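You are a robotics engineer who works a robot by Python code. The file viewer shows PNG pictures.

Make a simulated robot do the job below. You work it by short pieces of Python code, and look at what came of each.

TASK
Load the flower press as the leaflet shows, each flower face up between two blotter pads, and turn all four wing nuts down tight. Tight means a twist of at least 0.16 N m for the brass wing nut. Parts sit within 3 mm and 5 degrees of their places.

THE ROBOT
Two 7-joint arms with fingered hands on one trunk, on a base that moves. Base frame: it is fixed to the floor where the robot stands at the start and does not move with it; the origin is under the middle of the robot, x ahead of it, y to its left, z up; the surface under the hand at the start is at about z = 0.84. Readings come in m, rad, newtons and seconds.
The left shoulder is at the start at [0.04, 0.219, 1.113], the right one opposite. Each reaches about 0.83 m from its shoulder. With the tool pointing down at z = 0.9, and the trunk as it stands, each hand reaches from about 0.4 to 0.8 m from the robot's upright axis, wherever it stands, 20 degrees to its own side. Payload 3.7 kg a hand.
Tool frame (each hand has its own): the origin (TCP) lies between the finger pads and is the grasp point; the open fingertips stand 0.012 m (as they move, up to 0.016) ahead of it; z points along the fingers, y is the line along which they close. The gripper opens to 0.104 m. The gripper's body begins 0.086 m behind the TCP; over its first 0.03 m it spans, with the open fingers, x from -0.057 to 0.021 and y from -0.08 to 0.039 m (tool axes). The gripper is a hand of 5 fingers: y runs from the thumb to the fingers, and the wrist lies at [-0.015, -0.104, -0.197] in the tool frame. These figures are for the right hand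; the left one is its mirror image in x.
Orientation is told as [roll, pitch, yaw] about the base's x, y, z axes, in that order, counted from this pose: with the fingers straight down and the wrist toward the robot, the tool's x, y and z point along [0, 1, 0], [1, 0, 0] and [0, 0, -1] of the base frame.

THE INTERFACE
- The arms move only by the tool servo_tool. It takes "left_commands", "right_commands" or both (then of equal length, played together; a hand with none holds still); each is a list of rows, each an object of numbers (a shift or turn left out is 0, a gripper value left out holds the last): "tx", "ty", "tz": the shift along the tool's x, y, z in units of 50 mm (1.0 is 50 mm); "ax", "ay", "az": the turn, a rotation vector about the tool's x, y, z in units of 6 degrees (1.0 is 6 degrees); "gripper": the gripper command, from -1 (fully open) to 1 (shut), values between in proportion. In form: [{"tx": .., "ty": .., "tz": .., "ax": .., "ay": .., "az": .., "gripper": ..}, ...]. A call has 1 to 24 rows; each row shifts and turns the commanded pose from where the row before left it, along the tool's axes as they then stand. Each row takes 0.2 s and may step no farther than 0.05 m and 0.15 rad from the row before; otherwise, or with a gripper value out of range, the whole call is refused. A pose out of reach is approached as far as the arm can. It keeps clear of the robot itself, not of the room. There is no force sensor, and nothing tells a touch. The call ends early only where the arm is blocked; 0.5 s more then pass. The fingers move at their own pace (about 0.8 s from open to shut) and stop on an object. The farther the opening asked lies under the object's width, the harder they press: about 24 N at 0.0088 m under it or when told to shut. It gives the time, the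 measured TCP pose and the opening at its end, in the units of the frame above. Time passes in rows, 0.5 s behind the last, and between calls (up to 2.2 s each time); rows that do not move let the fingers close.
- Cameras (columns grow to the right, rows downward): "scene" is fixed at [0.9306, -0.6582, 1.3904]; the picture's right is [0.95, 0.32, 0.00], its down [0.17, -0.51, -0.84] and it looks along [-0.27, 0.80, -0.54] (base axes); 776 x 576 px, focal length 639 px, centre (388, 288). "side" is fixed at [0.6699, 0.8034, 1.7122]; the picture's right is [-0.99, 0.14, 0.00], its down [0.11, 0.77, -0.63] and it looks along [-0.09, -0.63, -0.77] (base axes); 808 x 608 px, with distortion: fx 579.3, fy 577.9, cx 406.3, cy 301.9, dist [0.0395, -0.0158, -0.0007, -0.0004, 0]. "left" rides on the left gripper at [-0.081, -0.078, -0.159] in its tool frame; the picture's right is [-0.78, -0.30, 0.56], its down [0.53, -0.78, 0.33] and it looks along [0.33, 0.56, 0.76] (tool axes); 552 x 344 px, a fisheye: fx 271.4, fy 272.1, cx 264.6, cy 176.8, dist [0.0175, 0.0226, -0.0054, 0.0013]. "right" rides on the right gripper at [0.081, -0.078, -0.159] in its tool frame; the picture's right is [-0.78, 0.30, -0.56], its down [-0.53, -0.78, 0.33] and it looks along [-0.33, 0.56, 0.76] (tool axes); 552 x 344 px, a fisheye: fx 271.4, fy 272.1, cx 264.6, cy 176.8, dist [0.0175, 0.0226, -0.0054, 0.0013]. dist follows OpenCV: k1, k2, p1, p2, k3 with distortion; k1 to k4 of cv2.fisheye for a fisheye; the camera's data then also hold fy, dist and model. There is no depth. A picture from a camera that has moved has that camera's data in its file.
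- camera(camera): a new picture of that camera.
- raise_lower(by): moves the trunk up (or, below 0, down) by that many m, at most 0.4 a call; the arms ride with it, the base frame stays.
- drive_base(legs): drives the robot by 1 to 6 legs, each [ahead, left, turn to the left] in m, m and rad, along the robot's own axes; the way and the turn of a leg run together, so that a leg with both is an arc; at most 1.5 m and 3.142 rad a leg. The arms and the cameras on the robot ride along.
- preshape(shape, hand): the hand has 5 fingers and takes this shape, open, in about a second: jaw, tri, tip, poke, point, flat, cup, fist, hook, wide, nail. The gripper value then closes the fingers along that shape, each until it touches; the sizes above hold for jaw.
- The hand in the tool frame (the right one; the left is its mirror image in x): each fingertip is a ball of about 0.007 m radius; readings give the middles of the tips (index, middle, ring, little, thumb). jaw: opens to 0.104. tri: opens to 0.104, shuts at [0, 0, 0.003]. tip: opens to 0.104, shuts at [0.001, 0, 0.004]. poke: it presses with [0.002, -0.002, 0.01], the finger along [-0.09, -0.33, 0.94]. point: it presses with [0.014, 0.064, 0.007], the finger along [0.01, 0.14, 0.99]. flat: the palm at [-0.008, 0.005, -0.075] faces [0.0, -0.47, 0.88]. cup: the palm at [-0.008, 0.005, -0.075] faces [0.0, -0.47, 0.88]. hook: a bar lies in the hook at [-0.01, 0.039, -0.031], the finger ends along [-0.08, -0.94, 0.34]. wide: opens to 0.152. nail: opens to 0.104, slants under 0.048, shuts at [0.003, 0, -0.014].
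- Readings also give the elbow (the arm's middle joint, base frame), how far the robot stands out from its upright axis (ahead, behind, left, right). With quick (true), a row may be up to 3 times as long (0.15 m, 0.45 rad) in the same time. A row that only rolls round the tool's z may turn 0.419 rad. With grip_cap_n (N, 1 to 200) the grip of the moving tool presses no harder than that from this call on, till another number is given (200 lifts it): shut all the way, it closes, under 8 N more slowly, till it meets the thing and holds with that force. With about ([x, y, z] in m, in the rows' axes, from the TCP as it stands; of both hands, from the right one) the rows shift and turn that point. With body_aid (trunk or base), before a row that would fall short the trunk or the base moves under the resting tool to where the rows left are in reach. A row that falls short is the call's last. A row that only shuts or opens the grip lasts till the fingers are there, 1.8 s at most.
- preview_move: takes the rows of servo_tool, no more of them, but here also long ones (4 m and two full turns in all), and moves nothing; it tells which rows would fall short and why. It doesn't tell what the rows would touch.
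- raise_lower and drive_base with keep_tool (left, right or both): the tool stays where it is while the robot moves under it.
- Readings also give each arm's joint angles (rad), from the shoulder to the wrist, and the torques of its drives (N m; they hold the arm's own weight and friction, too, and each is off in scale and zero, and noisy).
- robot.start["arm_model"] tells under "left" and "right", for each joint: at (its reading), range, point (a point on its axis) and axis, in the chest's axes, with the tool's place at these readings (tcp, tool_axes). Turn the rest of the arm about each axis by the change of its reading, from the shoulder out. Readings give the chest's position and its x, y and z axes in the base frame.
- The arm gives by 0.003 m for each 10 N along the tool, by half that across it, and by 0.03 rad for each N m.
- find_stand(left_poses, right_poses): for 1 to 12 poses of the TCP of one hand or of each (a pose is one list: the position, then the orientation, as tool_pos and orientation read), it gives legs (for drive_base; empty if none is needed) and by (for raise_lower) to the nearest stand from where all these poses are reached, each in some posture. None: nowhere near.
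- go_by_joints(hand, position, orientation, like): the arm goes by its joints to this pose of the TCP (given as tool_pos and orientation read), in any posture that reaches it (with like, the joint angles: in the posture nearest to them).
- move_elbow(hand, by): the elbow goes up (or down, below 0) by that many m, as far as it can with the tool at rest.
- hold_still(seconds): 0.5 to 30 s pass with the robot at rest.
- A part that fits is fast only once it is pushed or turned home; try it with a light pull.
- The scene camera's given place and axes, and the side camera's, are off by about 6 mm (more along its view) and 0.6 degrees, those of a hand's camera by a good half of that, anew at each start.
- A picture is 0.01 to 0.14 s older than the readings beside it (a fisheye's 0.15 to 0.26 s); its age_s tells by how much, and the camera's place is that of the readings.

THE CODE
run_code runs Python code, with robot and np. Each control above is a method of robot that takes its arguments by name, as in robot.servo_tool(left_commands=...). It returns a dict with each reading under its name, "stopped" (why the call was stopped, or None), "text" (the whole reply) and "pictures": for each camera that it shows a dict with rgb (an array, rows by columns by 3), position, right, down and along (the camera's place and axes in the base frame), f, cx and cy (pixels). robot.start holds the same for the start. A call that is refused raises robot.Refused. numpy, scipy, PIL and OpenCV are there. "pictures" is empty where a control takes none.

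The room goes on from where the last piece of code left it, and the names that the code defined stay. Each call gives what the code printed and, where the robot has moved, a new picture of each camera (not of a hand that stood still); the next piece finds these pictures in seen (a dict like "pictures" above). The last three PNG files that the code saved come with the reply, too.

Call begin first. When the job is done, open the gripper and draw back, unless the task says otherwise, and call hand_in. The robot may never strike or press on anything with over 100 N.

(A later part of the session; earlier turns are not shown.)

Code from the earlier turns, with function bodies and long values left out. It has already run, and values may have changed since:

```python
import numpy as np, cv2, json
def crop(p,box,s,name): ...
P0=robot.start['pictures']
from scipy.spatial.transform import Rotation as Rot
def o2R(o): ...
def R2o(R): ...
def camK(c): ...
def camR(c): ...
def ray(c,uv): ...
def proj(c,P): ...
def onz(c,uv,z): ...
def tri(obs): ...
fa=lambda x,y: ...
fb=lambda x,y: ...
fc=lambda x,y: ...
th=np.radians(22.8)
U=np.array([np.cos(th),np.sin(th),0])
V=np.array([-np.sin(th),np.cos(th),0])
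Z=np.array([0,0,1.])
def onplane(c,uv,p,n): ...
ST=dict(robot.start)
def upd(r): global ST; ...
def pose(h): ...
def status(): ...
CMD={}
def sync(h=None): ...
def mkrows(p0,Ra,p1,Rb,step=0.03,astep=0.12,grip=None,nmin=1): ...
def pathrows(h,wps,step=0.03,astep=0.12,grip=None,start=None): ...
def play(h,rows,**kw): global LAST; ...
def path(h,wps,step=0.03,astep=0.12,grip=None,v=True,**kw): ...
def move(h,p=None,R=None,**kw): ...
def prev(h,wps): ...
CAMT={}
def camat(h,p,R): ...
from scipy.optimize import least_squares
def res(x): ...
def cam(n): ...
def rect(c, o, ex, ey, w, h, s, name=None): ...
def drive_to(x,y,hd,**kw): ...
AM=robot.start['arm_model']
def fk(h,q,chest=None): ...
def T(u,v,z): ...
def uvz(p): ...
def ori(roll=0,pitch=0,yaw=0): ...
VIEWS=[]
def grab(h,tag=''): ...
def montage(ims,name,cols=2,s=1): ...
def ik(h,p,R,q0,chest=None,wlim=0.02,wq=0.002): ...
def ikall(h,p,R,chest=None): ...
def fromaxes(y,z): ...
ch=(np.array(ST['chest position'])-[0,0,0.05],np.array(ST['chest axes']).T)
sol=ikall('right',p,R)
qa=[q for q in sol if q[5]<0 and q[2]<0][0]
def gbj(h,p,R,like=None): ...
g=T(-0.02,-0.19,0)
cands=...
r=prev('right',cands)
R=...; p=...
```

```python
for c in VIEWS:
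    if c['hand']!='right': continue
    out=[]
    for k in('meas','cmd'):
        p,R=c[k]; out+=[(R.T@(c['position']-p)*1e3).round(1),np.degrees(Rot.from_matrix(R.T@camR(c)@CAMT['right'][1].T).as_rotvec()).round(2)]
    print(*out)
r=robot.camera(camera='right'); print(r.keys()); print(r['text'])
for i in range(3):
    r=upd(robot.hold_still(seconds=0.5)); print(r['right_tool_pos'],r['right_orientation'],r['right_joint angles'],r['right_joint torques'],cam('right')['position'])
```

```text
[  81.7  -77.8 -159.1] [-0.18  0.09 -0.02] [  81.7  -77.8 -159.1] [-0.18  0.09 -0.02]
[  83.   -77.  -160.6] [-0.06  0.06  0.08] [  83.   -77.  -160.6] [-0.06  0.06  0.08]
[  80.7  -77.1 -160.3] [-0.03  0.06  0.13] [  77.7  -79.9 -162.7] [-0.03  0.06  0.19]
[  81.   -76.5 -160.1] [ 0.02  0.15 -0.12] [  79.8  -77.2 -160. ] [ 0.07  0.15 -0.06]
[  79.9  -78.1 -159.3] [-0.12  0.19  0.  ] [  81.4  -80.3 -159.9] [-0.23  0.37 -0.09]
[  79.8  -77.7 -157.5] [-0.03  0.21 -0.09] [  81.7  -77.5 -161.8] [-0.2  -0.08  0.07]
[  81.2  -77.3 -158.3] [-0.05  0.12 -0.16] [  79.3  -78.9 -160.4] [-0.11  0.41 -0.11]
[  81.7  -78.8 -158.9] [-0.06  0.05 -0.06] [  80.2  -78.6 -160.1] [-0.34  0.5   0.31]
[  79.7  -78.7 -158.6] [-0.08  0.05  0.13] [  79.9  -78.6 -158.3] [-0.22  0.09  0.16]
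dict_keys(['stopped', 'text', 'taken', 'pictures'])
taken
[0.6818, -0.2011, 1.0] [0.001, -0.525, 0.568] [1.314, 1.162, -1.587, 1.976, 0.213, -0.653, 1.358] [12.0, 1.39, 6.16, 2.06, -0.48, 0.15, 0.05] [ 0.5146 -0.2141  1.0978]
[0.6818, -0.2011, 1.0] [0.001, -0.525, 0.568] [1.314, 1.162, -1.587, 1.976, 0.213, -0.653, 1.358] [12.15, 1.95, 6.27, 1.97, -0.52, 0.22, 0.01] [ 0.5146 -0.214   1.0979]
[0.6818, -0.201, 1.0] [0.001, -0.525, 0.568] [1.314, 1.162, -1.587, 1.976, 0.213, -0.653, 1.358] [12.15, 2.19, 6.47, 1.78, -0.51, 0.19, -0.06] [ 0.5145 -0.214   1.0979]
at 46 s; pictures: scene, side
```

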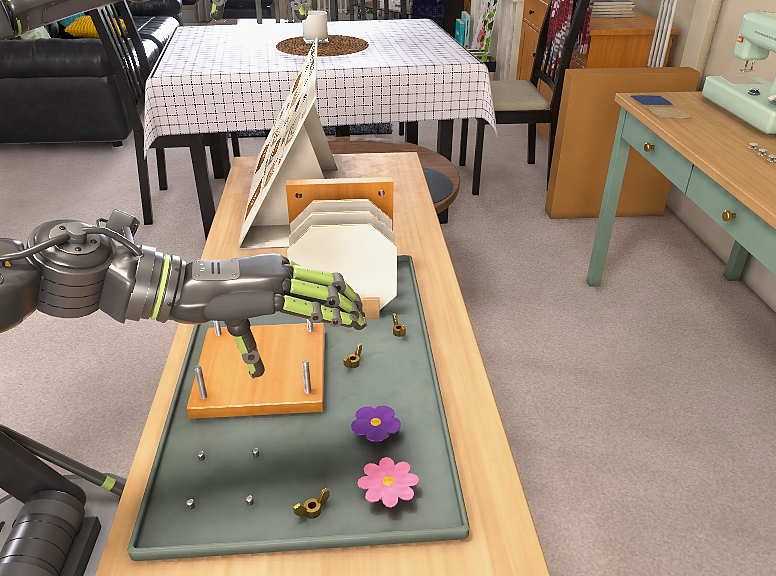

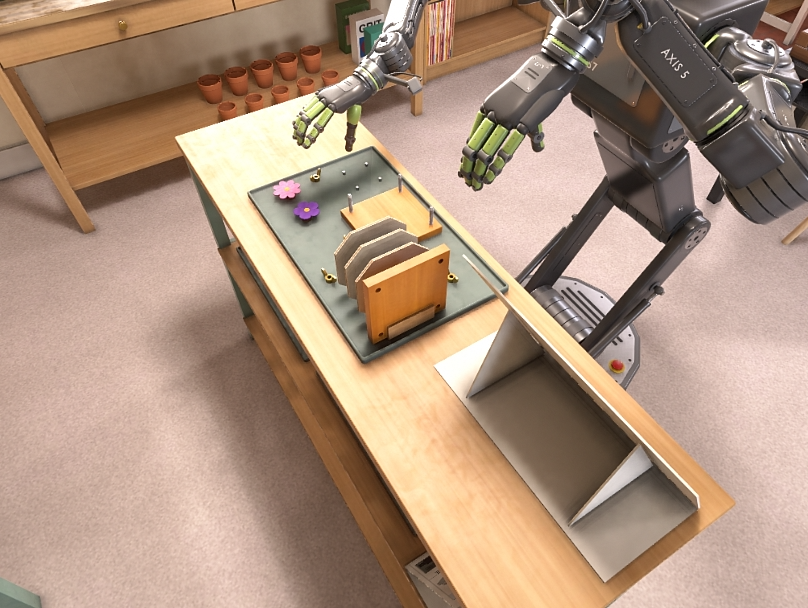

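```python
def topview(c,u0,u1,v0,v1,z,s,name=None):
    # picture with -V to the right and U up (as the robot sees it)
    return rect(c,T(u1,v1,z),-V,-U,v1-v0,u1-u0,s,name)
ims=[topview(c,0.36,0.72,-0.60,-0.18,0.868,1300) for c in VIEWS[-7:-1]]
montage(ims,'a.png',cols=3)
crop(P0['scene'],(330,390,440,520),8,'b.png')
crop(VIEWS[-1],(60,120,230,280),6,'c.png')
```

```text
at 46 s; pictures: a.png, b.png, c.png
```

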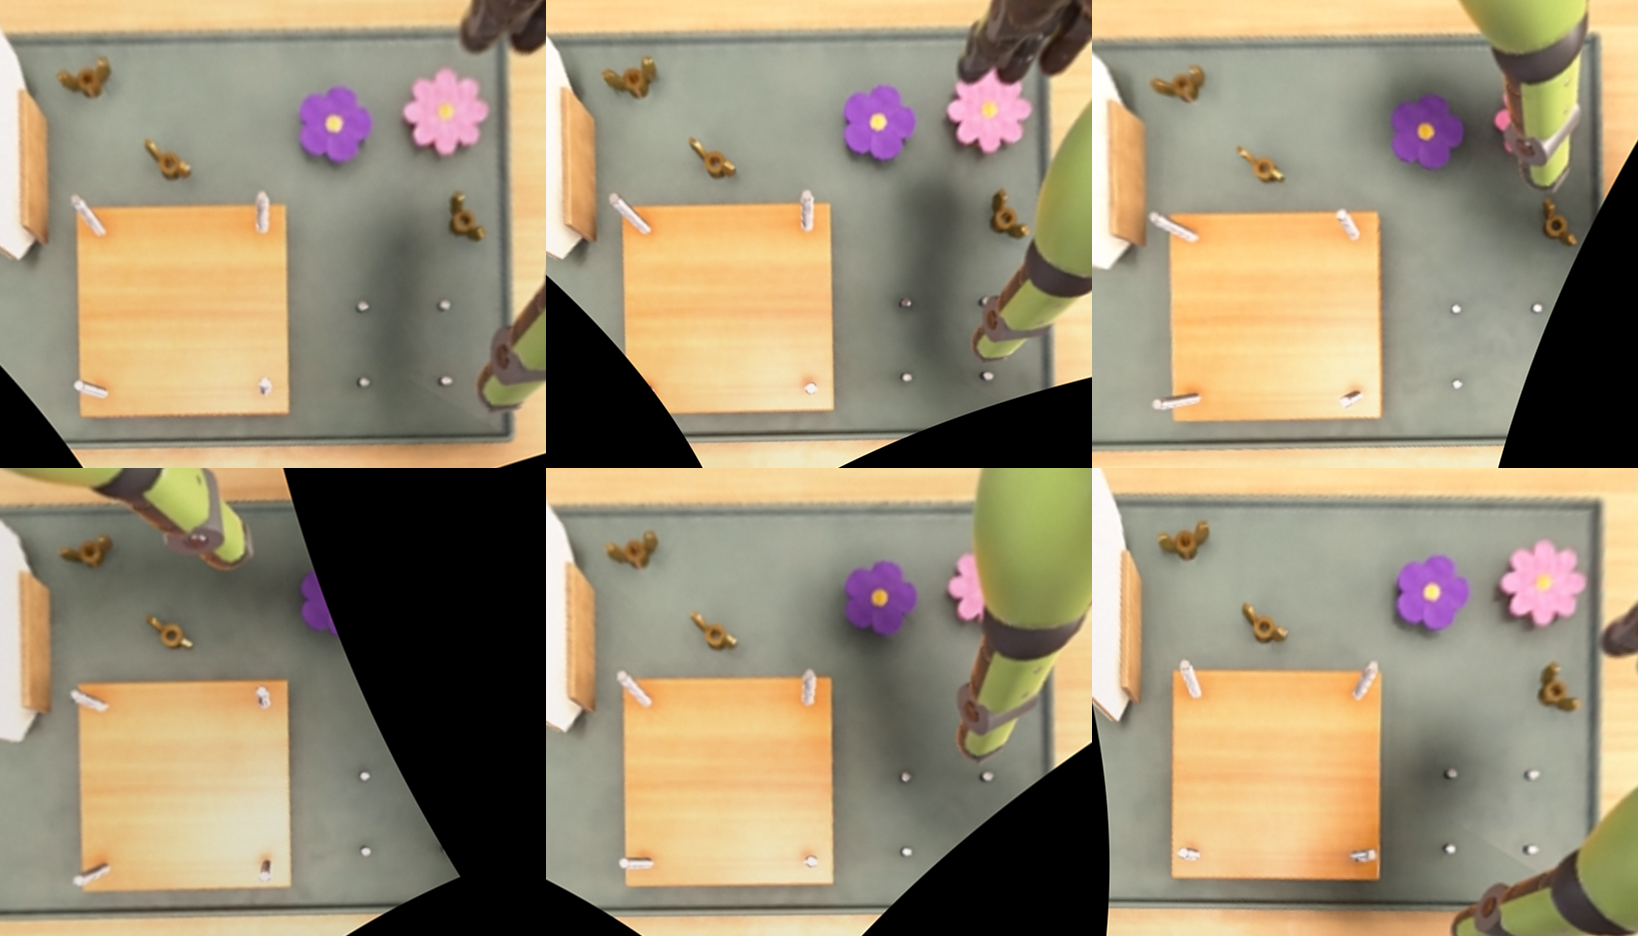

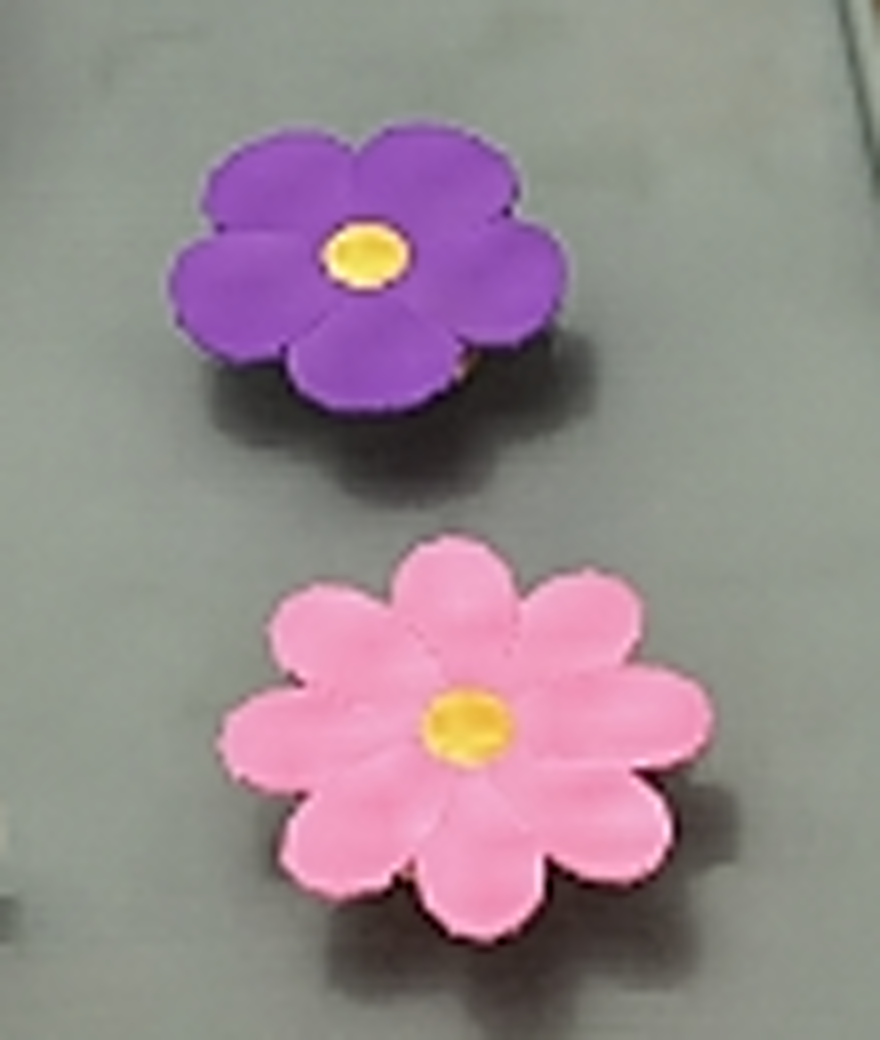

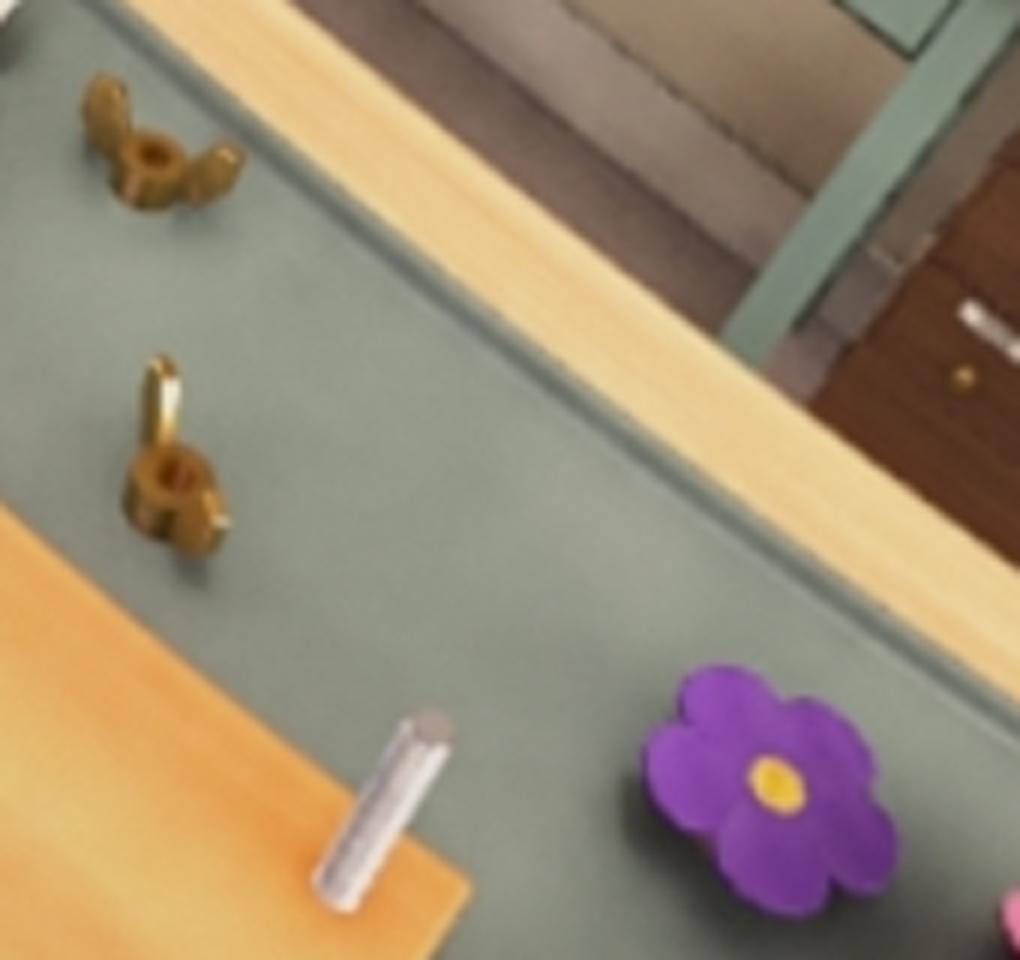

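```python
from scipy.ndimage import map_coordinates, gaussian_filter
def rays(c,uv):
    uv=np.array(uv,float).reshape(-1,1,2); K=camK(c); m=c.get('model')
    if m=='fisheye': n=cv2.fisheye.undistortPoints(uv,K,np.array(c['dist'],float))[:,0]
    elif m=='radial': n=cv2.undistortPoints(uv,K,np.array(c['dist'],float))[:,0]
    else: n=(uv[:,0]-K[:2,2])/[K[0,0],K[1,1]]
    d=np.c_[n,np.ones(len(n))]; return d/np.linalg.norm(d,axis=1)[:,None]   # camera frame
def withpose(c,p,M):
    c=dict(c); c['position']=p; c['right'],c['down'],c['along']=M.T; return c
def edgepts(c,A,B,chan,sign=0,n=14,rng=4,t0=0.08,t1=0.92,thr=6,inside=None):
    # subpixel edge points near segment AB; normal points away from 'inside'; sign=-1: channel falls outward
    ts=np.linspace(t0,t1,n); P=A+ts[:,None]*(B-A); uv=proj(c,P); uv2=proj(c,P+(B-A)*1e-3)
    tg=uv2-uv; tg/=np.linalg.norm(tg,axis=1)[:,None]; nm=np.c_[tg[:,1],-tg[:,0]]
    if inside is not None:
        ui=proj(c,P+(inside-P)*0.02); nm*=np.where(((uv-ui)*nm).sum(1)<0,-1,1)[:,None]
    s=np.arange(-rng-1,rng+1.01,0.25); out=[]; H,W=chan.shape
    for p,m,t in zip(uv,nm,tg):
        if not(3<p[0]<W-4 and 3<p[1]<H-4): continue
        pr=0
        for k in(-1,0,1):
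            q=p+s[:,None]*m+k*t; pr=pr+map_coordinates(chan,[q[:,1],q[:,0]],order=1,mode='nearest')/3
        g=(pr[8:]-pr[:-8])/2; sc=s[4:-4]; g=np.abs(g) if sign==0 else g*sign
        i=np.argmax(g)
        if g[i]<thr or i in(0,len(g)-1): continue
        w=np.clip(g-0.5*g[i],0,None); a=i;b=i
        while a>0 and w[a-1]>0:a-=1
        while b<len(g)-1 and w[b+1]>0:b+=1
        out.append(p+m*(w[a:b+1]@sc[a:b+1]/w[a:b+1].sum()))
    return np.array(out).reshape(-1,2)
def orange(c):
    f=c['rgb'].astype(float); return f[...,0]-f[...,1]*0.5-f[...,2]*0.5
def yellowblob(c,P,rad=9):
    u=proj(c,P)[0]; f=c['rgb'].astype(float); H,W=f.shape[:2]
    if not(rad<u[0]<W-rad and rad<u[1]<H-rad): return None
    x0,y0=int(u[0])-rad,int(u[1])-rad; w=f[y0:y0+2*rad+1,x0:x0+2*rad+1]
    y=(w[...,1]-w[...,2]); m=(y>20)&(w[...,0]>190)&(w[...,1]>150)&(w[...,0]>w[...,1])
    n,lab,st,ce=cv2.connectedComponentsWithStats(m.astype(np.uint8))
    if n<2: return None
    k=1+np.argmax(st[1:,4]); mk=cv2.dilate((lab==k).astype(np.uint8),np.ones((3,3)))>0
    ring=(cv2.dilate(mk.astype(np.uint8),np.ones((3,3)))>0)&~mk
    if np.mean(y[ring]<0)<0.9: return None
    bg=np.median(y[ring]); wt=np.clip((y-bg)/(y[lab==k].max()-bg)-0.3,0,0.4)*mk
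    ys,xs=np.mgrid[:wt.shape[0],:wt.shape[1]]
    return np.array([x0+(wt*xs).sum()/wt.sum(),y0+(wt*ys).sum()/wt.sum()])
def sq(cx,cy,yaw,hs,z):
    c,s=np.cos(yaw),np.sin(yaw); return np.array([[cx+hs*(a*c-b*s),cy+hs*(a*s+b*c),z] for a,b in[(1,1),(-1,1),(-1,-1),(1,-1)]])
for n in('left','right'):
    c=dict(P0[n]); c['hand']=n; c['meas']=(np.array(robot.start[n+'_tool_pos']),o2R(robot.start[n+'_orientation'])); VIEWS.append(c)
NOM={'right':(np.array([0.081,-0.078,-0.159]),None),'left':(np.array([-0.081,-0.078,-0.159]),None)}
for h in NOM:
    Ms=[c['meas'][1].T@camR(c) for c in VIEWS if c['hand']==h]; ps=[c['meas'][1].T@(c['position']-c['meas'][0]) for c in VIEWS if c['hand']==h]
    NOM[h]=(NOM[h][0],Rot.from_matrix(Ms).mean().as_matrix()); print(h,np.mean(ps,0),np.std(ps,0))
FIX={'scene':dict(P0['scene'],hand='scene'),'side':dict(robot.camera(camera='side')['pictures']['side'],hand='side')}
# left-hand views too
cands=[(T(.46,-.12,1.16),ori(0,0,0)),(T(.50,-.16,1.12),ori(0,0,-40)),(T(.42,-.18,1.12),ori(0,0,15)),(T(.55,-.22,1.12),ori(0,0,-75))]
move('right',T(.42,-.62,1.12),ori(0,0,0))
r=prev('left',cands)
```

```text
right [ 0.0811 -0.0778 -0.1591] [0.001  0.0008 0.001 ]
left [-0.083  -0.0782 -0.1589] [0.0002 0.0001 0.0003]
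right at [ 0.6277 -0.4093  1.1225] err mm [ 0.3 -0.5  2.5] deg [ 0.45 -0.18  0.  ] op 0.1037
every row is in reach
left fingertips at the last pose, as now bent (base frame): [[0.623, -0.043, 1.118], [0.637, -0.033, 1.117], [0.651, -0.024, 1.121], [0.661, -0.012, 1.14], [0.556, 0.053, 1.119]]
at 49 s; pictures: scene, right, side
```

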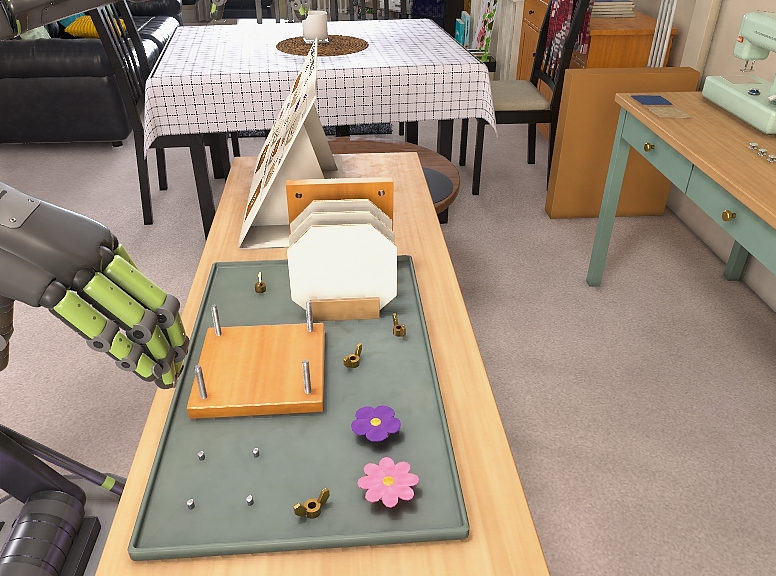

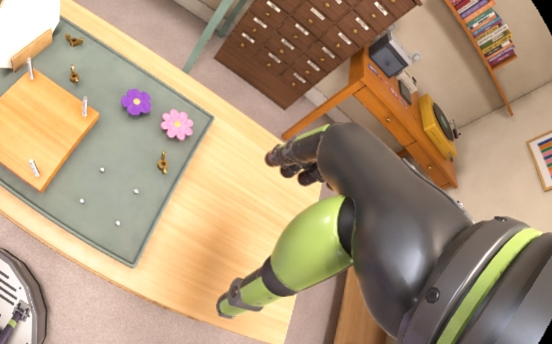

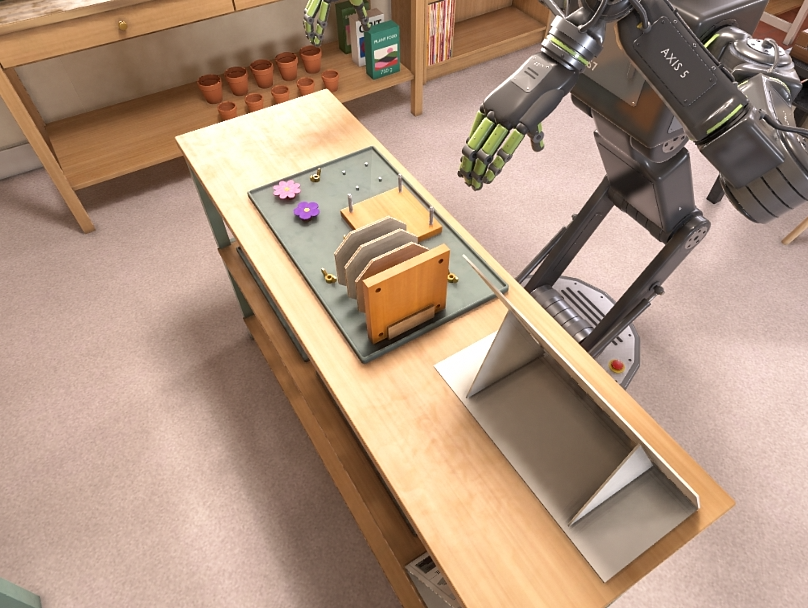

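```python
grab('right')
for p,R in cands:
    if not move('left',p,R): break
    grab('left')
montage(VIEWS[-4:],'a.png',cols=2,s=1.5)
move('left',T(.40,-.10,1.2),ori(0,0,0)); grab('left');
```

```text
left at [0.4688 0.0616 1.162 ] err mm [-1.8 -6.   2. ] deg [-0.02  0.05 -0.23] op 0.1035
left at [0.5225 0.0429 1.1197] err mm [-0.4 -3.4 -0.3] deg [0.18 0.   0.01] op 0.1035
left at [ 0.4549 -0.0064  1.1209] err mm [-2.  -3.2  0.9] deg [ 0.21 -0.27  0.02] op 0.1035
left at [0.5921 0.0054 1.1208] err mm [-0.2 -4.9  0.8] deg [ 0.15 -0.1  -0.34] op 0.1035
left at [0.4075 0.0589 1.2004] err mm [ 0.  -3.9  0.4] deg [-0.06 -0.15 -0.05] op 0.1035
at 61 s; pictures: scene, left, side, a.png
```

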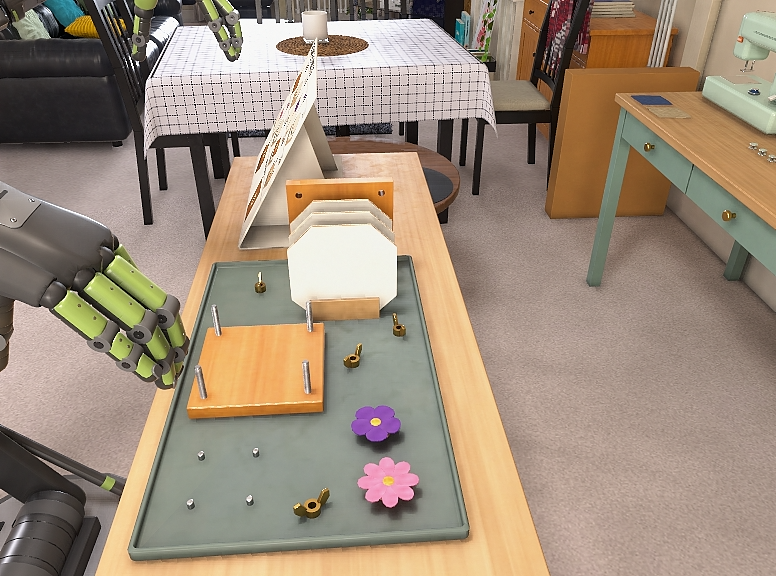

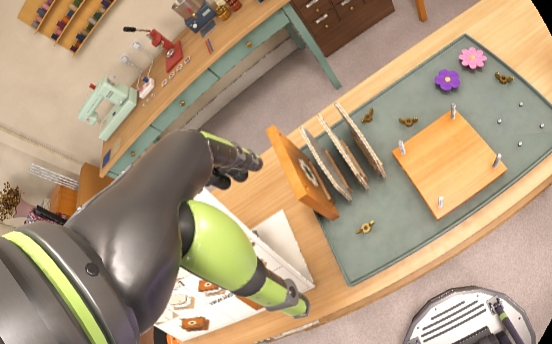

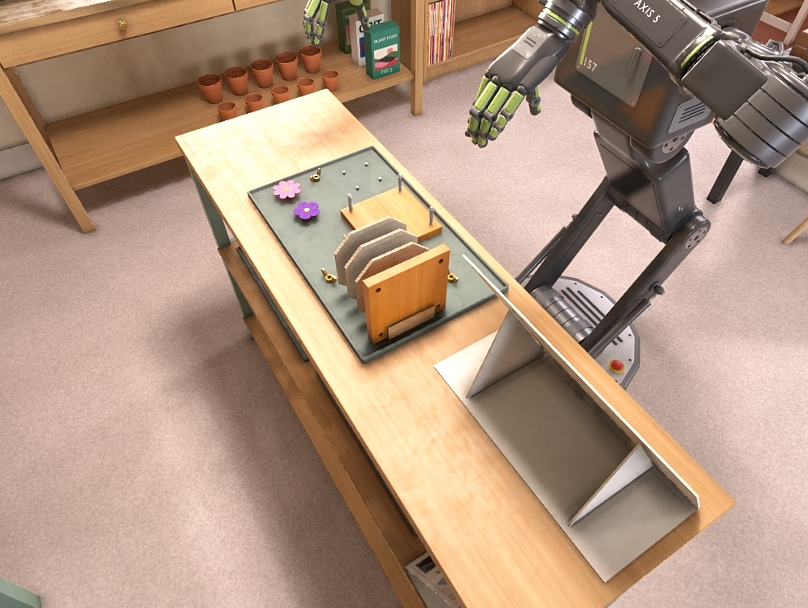

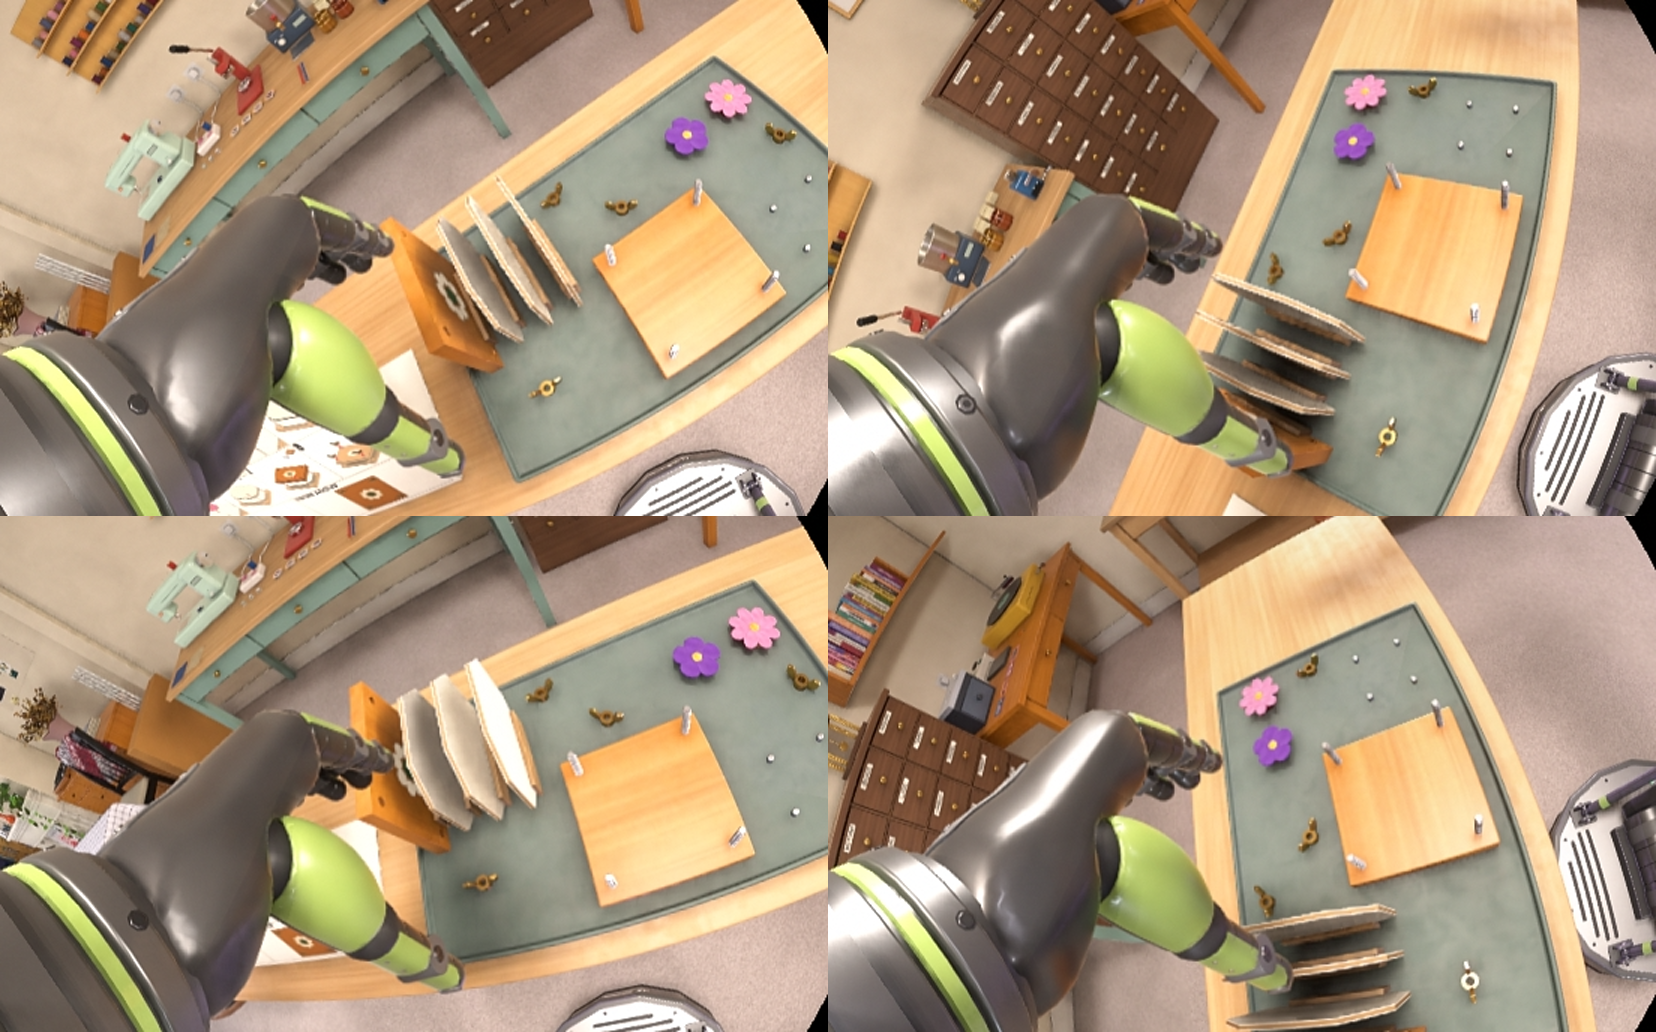

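```python
ALL=VIEWS+[FIX['scene'],FIX['side']]
def mountcam(c,mt,dv=np.zeros(6),src='cam'):
    h=c['hand']
    if h in('scene','side'):
        return withpose(c,c['position']+dv[:3],Rot.from_rotvec(dv[3:]).as_matrix()@camR(c))
    if src=='cam':
        Rt=camR(c)@NOM[h][1].T; pt=c['position']-Rt@NOM[h][0]
    else: pt,Rt=c['meas']
    pt=pt+dv[:3]; Rt=Rot.from_rotvec(dv[3:]).as_matrix()@Rt
    return withpose(c,pt+Rt@(NOM[h][0]+mt[h][:3]),Rt@Rot.from_rotvec(mt[h][3:]).as_matrix()@NOM[h][1])
def unpack(x):
    mt={'right':x[:6],'left':x[6:12]}; b=x[12:18]; fl=x[18:24].reshape(2,3); dv=x[24:].reshape(-1,6); return mt,b,fl,dv
x=np.r_[np.zeros(12),0.570,-0.106,th,0.08,0.868,0.852,[0.7461,-0.1596,0.870,0.7873,-0.2348,0.870],np.zeros(6*len(ALL))]
def base_edges(c,b):
    top=sq(*b[:4],b[4]); bot=sq(*b[:4],b[5]); cen=top.mean(0); out=[]
    for i in range(4):
        m=(top[i]+top[(i+1)%4])/2; n=(m-cen)/np.linalg.norm(m-cen); d=(c['position']-m)@n
        out.append((i,1 if d>0 else 0))
    return out
def detect(x,rng):
    mt,b,fl,dv=unpack(x); OB=[]
    for k,c0 in enumerate(ALL):
        c=mountcam(c0,mt,dv[k]); ch=orange(c); E=[]
        for i,lv in base_edges(c,b):
            Q=sq(*b[:4],b[4+lv]); e=edgepts(c,Q[i],Q[(i+1)%4],ch,-1,rng=rng,inside=Q.mean(0),thr=7,t0=0.15,t1=0.85,n=10)
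            if len(e)>=6: E.append((i,lv,rays(c,e)))
        F=[]
        for j in range(2):
            u=yellowblob(c,fl[j])
            if u is not None: F.append((j,rays(c,u)[0]))
        OB.append((E,F))
    return OB
def resid(x,OB,src='cam',sp=0.001,sr=0.002):
    mt,b,fl,dv=unpack(x); r=[mt['right']/np.r_[[.005]*3,[.008]*3],mt['left']/np.r_[[.005]*3,[.008]*3]]
    Qs=[sq(*b[:4],b[4]),sq(*b[:4],b[5])]
    for k,c0 in enumerate(ALL):
        c=mountcam(c0,mt,dv[k],src); M=np.array([c['right'],c['down'],c['along']]).T; o=c['position']; E,F=OB[k]
        for i,lv,d in E:
            n=np.cross(Qs[lv][i]-o,Qs[lv][(i+1)%4]-o); n/=np.linalg.norm(n); r.append(d@(M.T@n)*c['f']/0.5)
        for j,d in F:
            q=M.T@(fl[j]-o); r.append(np.cross(q/np.linalg.norm(q),d)*c['f']/0.25)
        r.append(dv[k]/(np.r_[[.008]*3,[.012]*3] if c0['hand'] in('scene','side') else np.r_[[sp]*3,[sr]*3]))
    return np.concatenate(r)
import time; t0=time.time()
for rng in(6,3,2):
    OB=detect(x,rng); s=least_squares(resid,x,args=(OB,),loss='soft_l1',x_scale=0.001,max_nfev=15); x=s.x
    mt,b,fl,dv=unpack(x); print(s.cost,len(s.fun),time.time()-t0)
print(mt); print(b,np.degrees(b[2]),uvz(np.r_[b[:2],b[4]])); print(fl,uvz(fl))
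for k,c in enumerate(ALL): print(c['hand'],len(OB[k][0]),len(OB[k][1]),(dv[k,:3]*1e3).round(1),np.degrees(dv[k,3:]).round(2))
```

```text
145.4623339909036 967 22.58453392982483
102.19868740085371 987 35.737146615982056
90.1934750903967 977 47.319106340408325
{'right': array([-0.0035,  0.0002,  0.0023,  0.002 , -0.0023,  0.0024]), 'left': array([ 0.0012, -0.0012, -0.0013, -0.0017, -0.0107,  0.0007])}
[ 0.5683 -0.1129  0.4106  0.0803  0.8657  0.8528] 23.52439238191877 [ 0.4801 -0.3243  0.8657]
[[ 0.7439 -0.1646  0.8674]
 [ 0.785  -0.2395  0.8679]] [[ 0.622  -0.44    0.8674]
 [ 0.6309 -0.525   0.8679]]
right 4 2 [-0.1 -0.2 -0.2] [-0.03 -0.   -0.09]
left 4 2 [-0.1  1.9 -0. ] [0.07 0.02 0.01]
left 4 2 [-0.4  0.4 -0.4] [ 0.03  0.05 -0.04]
right 4 2 [ 0.5 -0.9 -1.8] [-0.07 -0.02 -0.08]
right 4 2 [-0.5  0.9 -1.4] [ 0.01  0.04 -0.  ]
right 4 2 [-2.3 -1.3  0.4] [ 0.    0.06 -0.1 ]
right 4 1 [0.1 0.3 0.6] [ 0. -0.  0.]
right 4 0 [ 0.1 -1.2 -1.5] [-0.04 -0.01 -0.02]
right 4 1 [0.4 0.4 0.7] [ 0.01 -0.02  0.2 ]
right 4 2 [ 0.8 -0.   0.2] [-0.01  0.02  1.32]
right 2 1 [-0.2  0.1 -0.1] [-0.01 -0.01  0.03]
left 2 1 [-0.1  0.1 -0.1] [0.01 0.01 0.  ]
right 4 2 [ 0.5 -0.4  0.5] [ 0.01 -0.1   0.02]
right 2 2 [0.3 0.4 0.6] [ 0.05 -0.02 -0.04]
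left 4 2 [ 0.7  0.2 -0.2] [ 0.01 -0.03  0.02]
left 4 2 [-0.5 -0.1 -0.2] [-0.02  0.04 -0.08]
left 4 2 [ 1.  -0.9  0.2] [-0.02 -0.04 -0.68]
left 4 2 [-0.7 -0.   1. ] [-0.1   0.07  0.49]
left 4 2 [-0.1  0.4  0.2] [0.03 0.01 0.07]
scene 4 2 [-4.3  2.  14.2] [-1.35 -0.5   0.21]
side 2 2 [-2.6  0.4 -1.9] [ 0.06 -0.18 -0.23]
at 61 s; pictures: none, as the robot has not moved
```

```python
def rest(s=0.6): return upd(robot.hold_still(seconds=s))
def grab(h,tag='',wait=0.7):
    if wait: rest(wait)
    c=cam(h); c=dict(c); c['hand']=h; c['meas']=pose(h); c['cmd']=CMD[h]; c['q']=np.array(ST[h+'_joint angles']); c['tag']=tag
    VIEWS.append(c); return c
OLD=VIEWS; VIEWS=[]
rest(); sync()
for p,R in [(T(.46,-.12,1.16),ori(0,0,0)),(T(.50,-.18,1.10),ori(0,0,-40)),(T(.42,-.20,1.10),ori(0,0,15)),(T(.55,-.24,1.10),ori(0,0,-75)),(T(.50,-.24,1.10),ori(-25,0,-20)),(T(.42,-.22,1.10),ori(0,15,0)),(T(.40,-.10,1.2),ori(0,0,0))]:
    if not move('left',p,R,v=False): break
    c=grab('left'); print(((c['meas'][0]-p)*1e3).round(1),np.degrees(Rot.from_matrix(c['meas'][1]@R.T).as_rotvec()).round(2))
for p,R in [(T(.46,-.46,1.08),ori(0,0,0)),(T(.48,-.46,1.00),ori(0,0,0)),(T(.58,-.46,1.05),ori(0,0,45)),(T(.58,-.34,1.08),ori(0,0,80)),(T(.52,-.42,1.05),ori(25,0,20)),(T(.44,-.42,1.05),ori(0,0,-30)),(T(.44,-.46,1.0),ori(0,15,0)),(T(.50,-.50,1.05),ori(0,-20,10)),(T(.46,-.50,1.10),ori(0,0,0))]:
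    if not move('right',p,R,v=False): break
    c=grab('right'); print(((c['meas'][0]-p)*1e3).round(1),np.degrees(Rot.from_matrix(c['meas'][1]@R.T).as_rotvec()).round(2))
```

```text
[ 0.1  0.2 -0.3] [0.16 0.07 0.12]
[0.8 0.3 0.6] [0.18 0.   0.13]
[-0.4  1.   0.5] [ 0.36 -0.09 -0.04]
[ 0.7  1.1 -0.9] [ 0.25  0.34 -0.11]
[-0.2  0.8 -0.5] [0.07 0.18 0.35]
[0.3 2.3 0.2] [ 0.08 -0.33  0.13]
[-0.3 -0.2  1.6] [-0.06  0.29  0.23]
[-0.5 -2.  -2.4] [-0.01 -0.13 -0.28]
[ 0.2 -1.2 -2.3] [-0.37  0.15 -0.11]
[-0.5 -0.7 -3.3] [-0.04 -0.11  0.04]
[-0.6 -0.9 -3.6] [-0.37  0.09 -0.13]
[-1.4 -1.2 -2.2] [-0.34 -0.   -0.06]
[-1.1 -0.8 -2.5] [-0.02 -0.17  0.1 ]
[ 0.6 -2.4 -2.8] [-0.15  0.07 -0.08]
[-2.  -2.8 -4. ] [-0.38  0.1  -0.01]
[-0.9 -1.3 -2.1] [-0.32  0.18 -0.11]
at 104 s; pictures: scene, right, left, side
```

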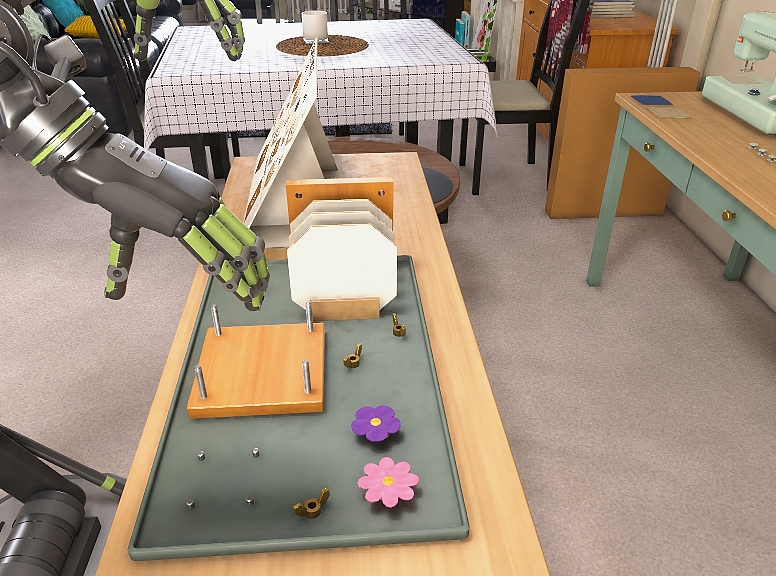

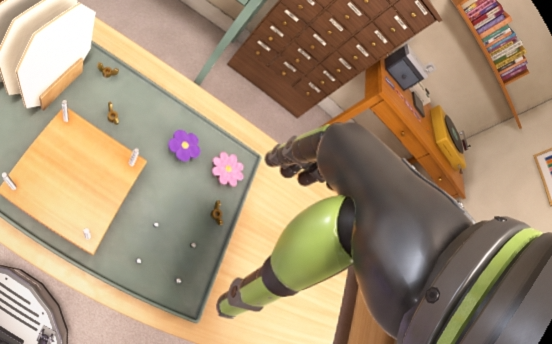

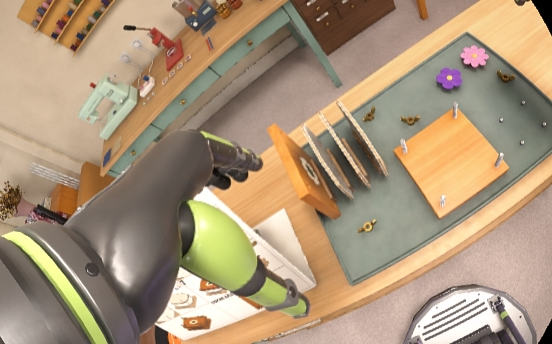

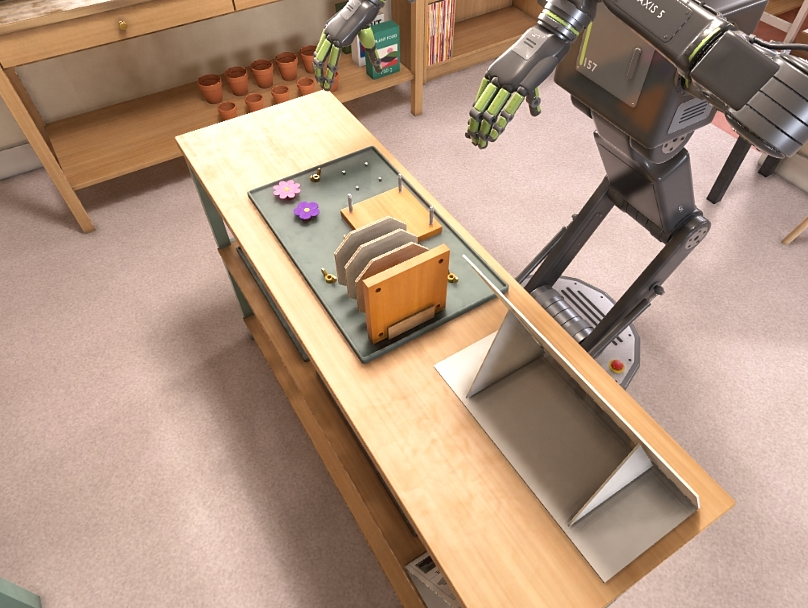

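```python
ALL=VIEWS+[FIX['scene'],FIX['side']]
x=np.r_[x[:24],np.zeros(6*len(VIEWS)),x[-12:]]
def solve(x,OB,src,sp,sr,its=4):
    # Gauss-Newton with robust weights on the picture residuals only
    for it in range(its):
        r=resid(x,OB,src,sp,sr); J=np.array([(resid(x+1e-6*e,OB,src,sp,sr)-r)/1e-6 for e in np.eye(len(x))]).T
        isp=(np.abs(J)>1e-9).sum(1)==1
        w=np.where(isp,1,1/np.sqrt(1+(r/1.5)**2))
        x=x-np.linalg.lstsq(J*w[:,None],r*w,rcond=None)[0]
    r=resid(x,OB,src,sp,sr); C=np.linalg.inv((J*w[:,None]).T@(J*w[:,None]))
    return x,r,isp,np.sqrt(np.diag(C))
for rng in(4,2):
    OB=detect(x,rng); x,r,isp,sd=solve(x,OB,'cam',0.001,0.002,2)
for src in('cam','meas'):
    x1,r,isp,sd=solve(x,OB,src,0.001,0.002,2); mt,b,fl,dv=unpack(x1)
    print(src,'prior',(r[isp]**2).sum(),'pic rms',r[~isp].std(),np.median(np.abs(r[~isp])))
    print(mt,sd[:12]); print(b,np.degrees(b[2]),uvz(np.r_[b[:2],b[4]]),sd[12:18]); print(uvz(fl))
    print('dv rms',dv[:-2].std(0))
    if src=='cam':
        xc=x1
        for k,c in enumerate(ALL): print(c['hand'],len(OB[k][0]),len(OB[k][1]),(dv[k,:3]*1e3).round(1),np.degrees(dv[k,3:]).round(2))
    else: xm=x1
```

```text
cam prior 28.521149974483478 pic rms 0.3509600473089191 0.21462329342416542
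{'right': array([-0.0034,  0.0014,  0.0008,  0.0046, -0.0013,  0.0044]), 'left': array([ 0.0013, -0.0016, -0.0024, -0.0031, -0.0094,  0.001 ])} [0.0011 0.001  0.0014 0.0024 0.0023 0.003  0.0012 0.0013 0.0015 0.0026 0.0023 0.0029]
[ 0.5683 -0.1127  0.411   0.0803  0.8673  0.853 ] 23.551419941653148 [ 0.4802 -0.3241  0.8673] [0.0006 0.0006 0.003  0.0003 0.0019 0.002 ]
[[ 0.6224 -0.44    0.868 ]
 [ 0.6315 -0.5253  0.868 ]]
dv rms [0.0006 0.0007 0.0005 0.0005 0.0006 0.0006]
left 4 2 [ 1.4 -1.2 -0.8] [-0.06 -0.07  0.01]
left 4 2 [-0.3  0.7  0. ] [ 0.01  0.02 -0.  ]
left 4 2 [ 0.2 -0.1  0.7] [-0.01 -0.01  0.07]
left 4 2 [-0.1  1.   0.3] [ 0.01  0.03 -0.  ]
left 4 2 [ 1.   0.5 -0.8] [ 0.03 -0.05  0.02]
left 4 2 [ 0.1 -1.   0.1] [-0.05  0.01 -0.09]
left 4 2 [-0.7  0.8  0.3] [0.05 0.04 0.02]
right 4 2 [ 0.1 -0.3  0.3] [-0.   -0.   -0.01]
right 4 1 [-0.4  0.1 -0.1] [0.01 0.05 0.  ]
right 4 1 [-0.1 -0.5  0.3] [ 0.02  0.04 -0.02]
right 4 1 [-0.9  0.8 -0.9] [ 0.01 -0.    0.02]
right 4 0 [-0.2 -0.4 -0.9] [-0.03  0.02 -0.02]
right 4 2 [ 0.4 -0.8  0.3] [-0.03  0.01 -0.02]
right 4 2 [-0.2 -0.3  0.7] [-0.    0.01  0.04]
right 2 2 [-0.2  0.2  0.3] [-0.   -0.02  0.03]
right 4 2 [ 0.1  0.5 -0.1] [-0.01 -0.04 -0.01]
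scene 4 2 [-2.1 -2.5 12.7] [-0.96 -0.46  0.31]
side 2 2 [-2.2  0.6 -0. ] [ 0.08  0.02 -0.06]
meas prior 30.66611548333423 pic rms 0.35562480576034267 0.20572559255964668
{'right': array([-0.0029,  0.0008,  0.0009,  0.005 , -0.0012,  0.004 ]), 'left': array([-0.0001, -0.0018, -0.0022, -0.0005, -0.0076,  0.0007])} [0.0011 0.001  0.0014 0.0025 0.0023 0.003  0.0012 0.0013 0.0015 0.0026 0.0023 0.0029]
[ 0.5675 -0.1125  0.4107  0.0806  0.8655  0.8512] 23.533769194020845 [ 0.4796 -0.3237  0.8655] [0.0006 0.0006 0.003  0.0003 0.0019 0.002 ]
[[ 0.6223 -0.44    0.8661]
 [ 0.6314 -0.5255  0.866 ]]
dv rms [0.0005 0.0006 0.0007 0.0006 0.0006 0.0007]
at 104 s; pictures: none, as the robot has not moved
```

```python
def toolest(c):
    h=c['hand']; Rt=camR(c)@NOM[h][1].T; pt=c['position']-Rt@NOM[h][0]
    return (pt+c['meas'][0])/2, Rot.from_matrix([Rt,c['meas'][1]]).mean().as_matrix()
def mountcam(c,mt,dv=np.zeros(6),src='avg'):
    h=c['hand']
    if h in('scene','side'):
        return withpose(c,c['position']+dv[:3],Rot.from_rotvec(dv[3:]).as_matrix()@camR(c))
    if 'te' not in c: c['te']=toolest(c)
    pt,Rt=c['te']; pt=pt+dv[:3]; Rt=Rot.from_rotvec(dv[3:]).as_matrix()@Rt
    return withpose(c,pt+Rt@(NOM[h][0]+mt[h][:3]),Rt@Rot.from_rotvec(mt[h][3:]).as_matrix()@NOM[h][1])
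x,r,isp,sd=solve(xc,OB,'avg',0.0006,0.0008,3); mt,b,fl,dv=unpack(x); MT=mt
print(mt,b,np.degrees(b[2]),sd[:24],dv[:-2].std(0),dv[-2:])
CV=[mountcam(c,mt,dv[k]) for k,c in enumerate(ALL)]
th=b[2]; U=np.array([np.cos(th),np.sin(th),0]); V=np.array([-np.sin(th),np.cos(th),0]); RT=Rot.from_euler('z',th).as_matrix()
C0=np.array([b[0],b[1],0]); ZB=b[4]
def T(u,v,z): return C0+u*U+v*V+z*Z
def uvz(p): p=np.array(p)-C0; return np.stack([p@U,p@V,p[...,2]],-1)
print(uvz(fl), uvz(np.r_[ST['robot x, y, heading'][:2],0]))
SC,SD=CV[-2],CV[-1]
print(uvz(tri([(SC,fa(577,196)),(SD,fb(640,345))])[0]),uvz(tri([(SC,fa(753,192)),(SD,fb(478,405))])[0]),uvz(tri([(SC,fa(500,61)),(SD,fb(879,478))])[0]),uvz(tri([(SC,fa(818,52)),(SD,fb(552,630))])[0]))
crop(CV[9],(60,0,260,160),6,'a.png'); crop(CV[1],(200,120,420,300),6,'b.png'); crop(CV[2],(230,60,400,250),6,'c.png')
```

```text
{'right': array([-0.0035,  0.0007,  0.0008,  0.0038, -0.0004,  0.0047]), 'left': array([ 0.0003, -0.0017, -0.0028, -0.0016, -0.0076,  0.0016])} [ 0.5679 -0.1126  0.4102  0.0806  0.8662  0.8522] 23.501995994100266 [0.0008 0.0008 0.0009 0.0021 0.0019 0.0021 0.0009 0.001  0.001  0.0022 0.0018 0.0021 0.0003 0.0003 0.0022 0.0003 0.0013 0.0013 0.0007 0.0005 0.0013 0.0009
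 0.0007 0.0013] [0.0004 0.0005 0.0004 0.0002 0.0002 0.0002] [[-0.0023 -0.0038  0.0134 -0.0176 -0.008   0.0039]
 [-0.002   0.0018  0.0009  0.0019  0.0001 -0.0017]]
[[ 0.141  -0.118   0.8671]
 [ 0.149  -0.2035  0.867 ]] [-0.4972  0.14    0.    ]
[0.0719 0.1212 0.9998] [0.1516 0.1172 1.0002] [0.0322 0.2534 1.0078] [0.1919 0.2538 1.007 ]
at 104 s; pictures: a.png, b.png, c.png
```

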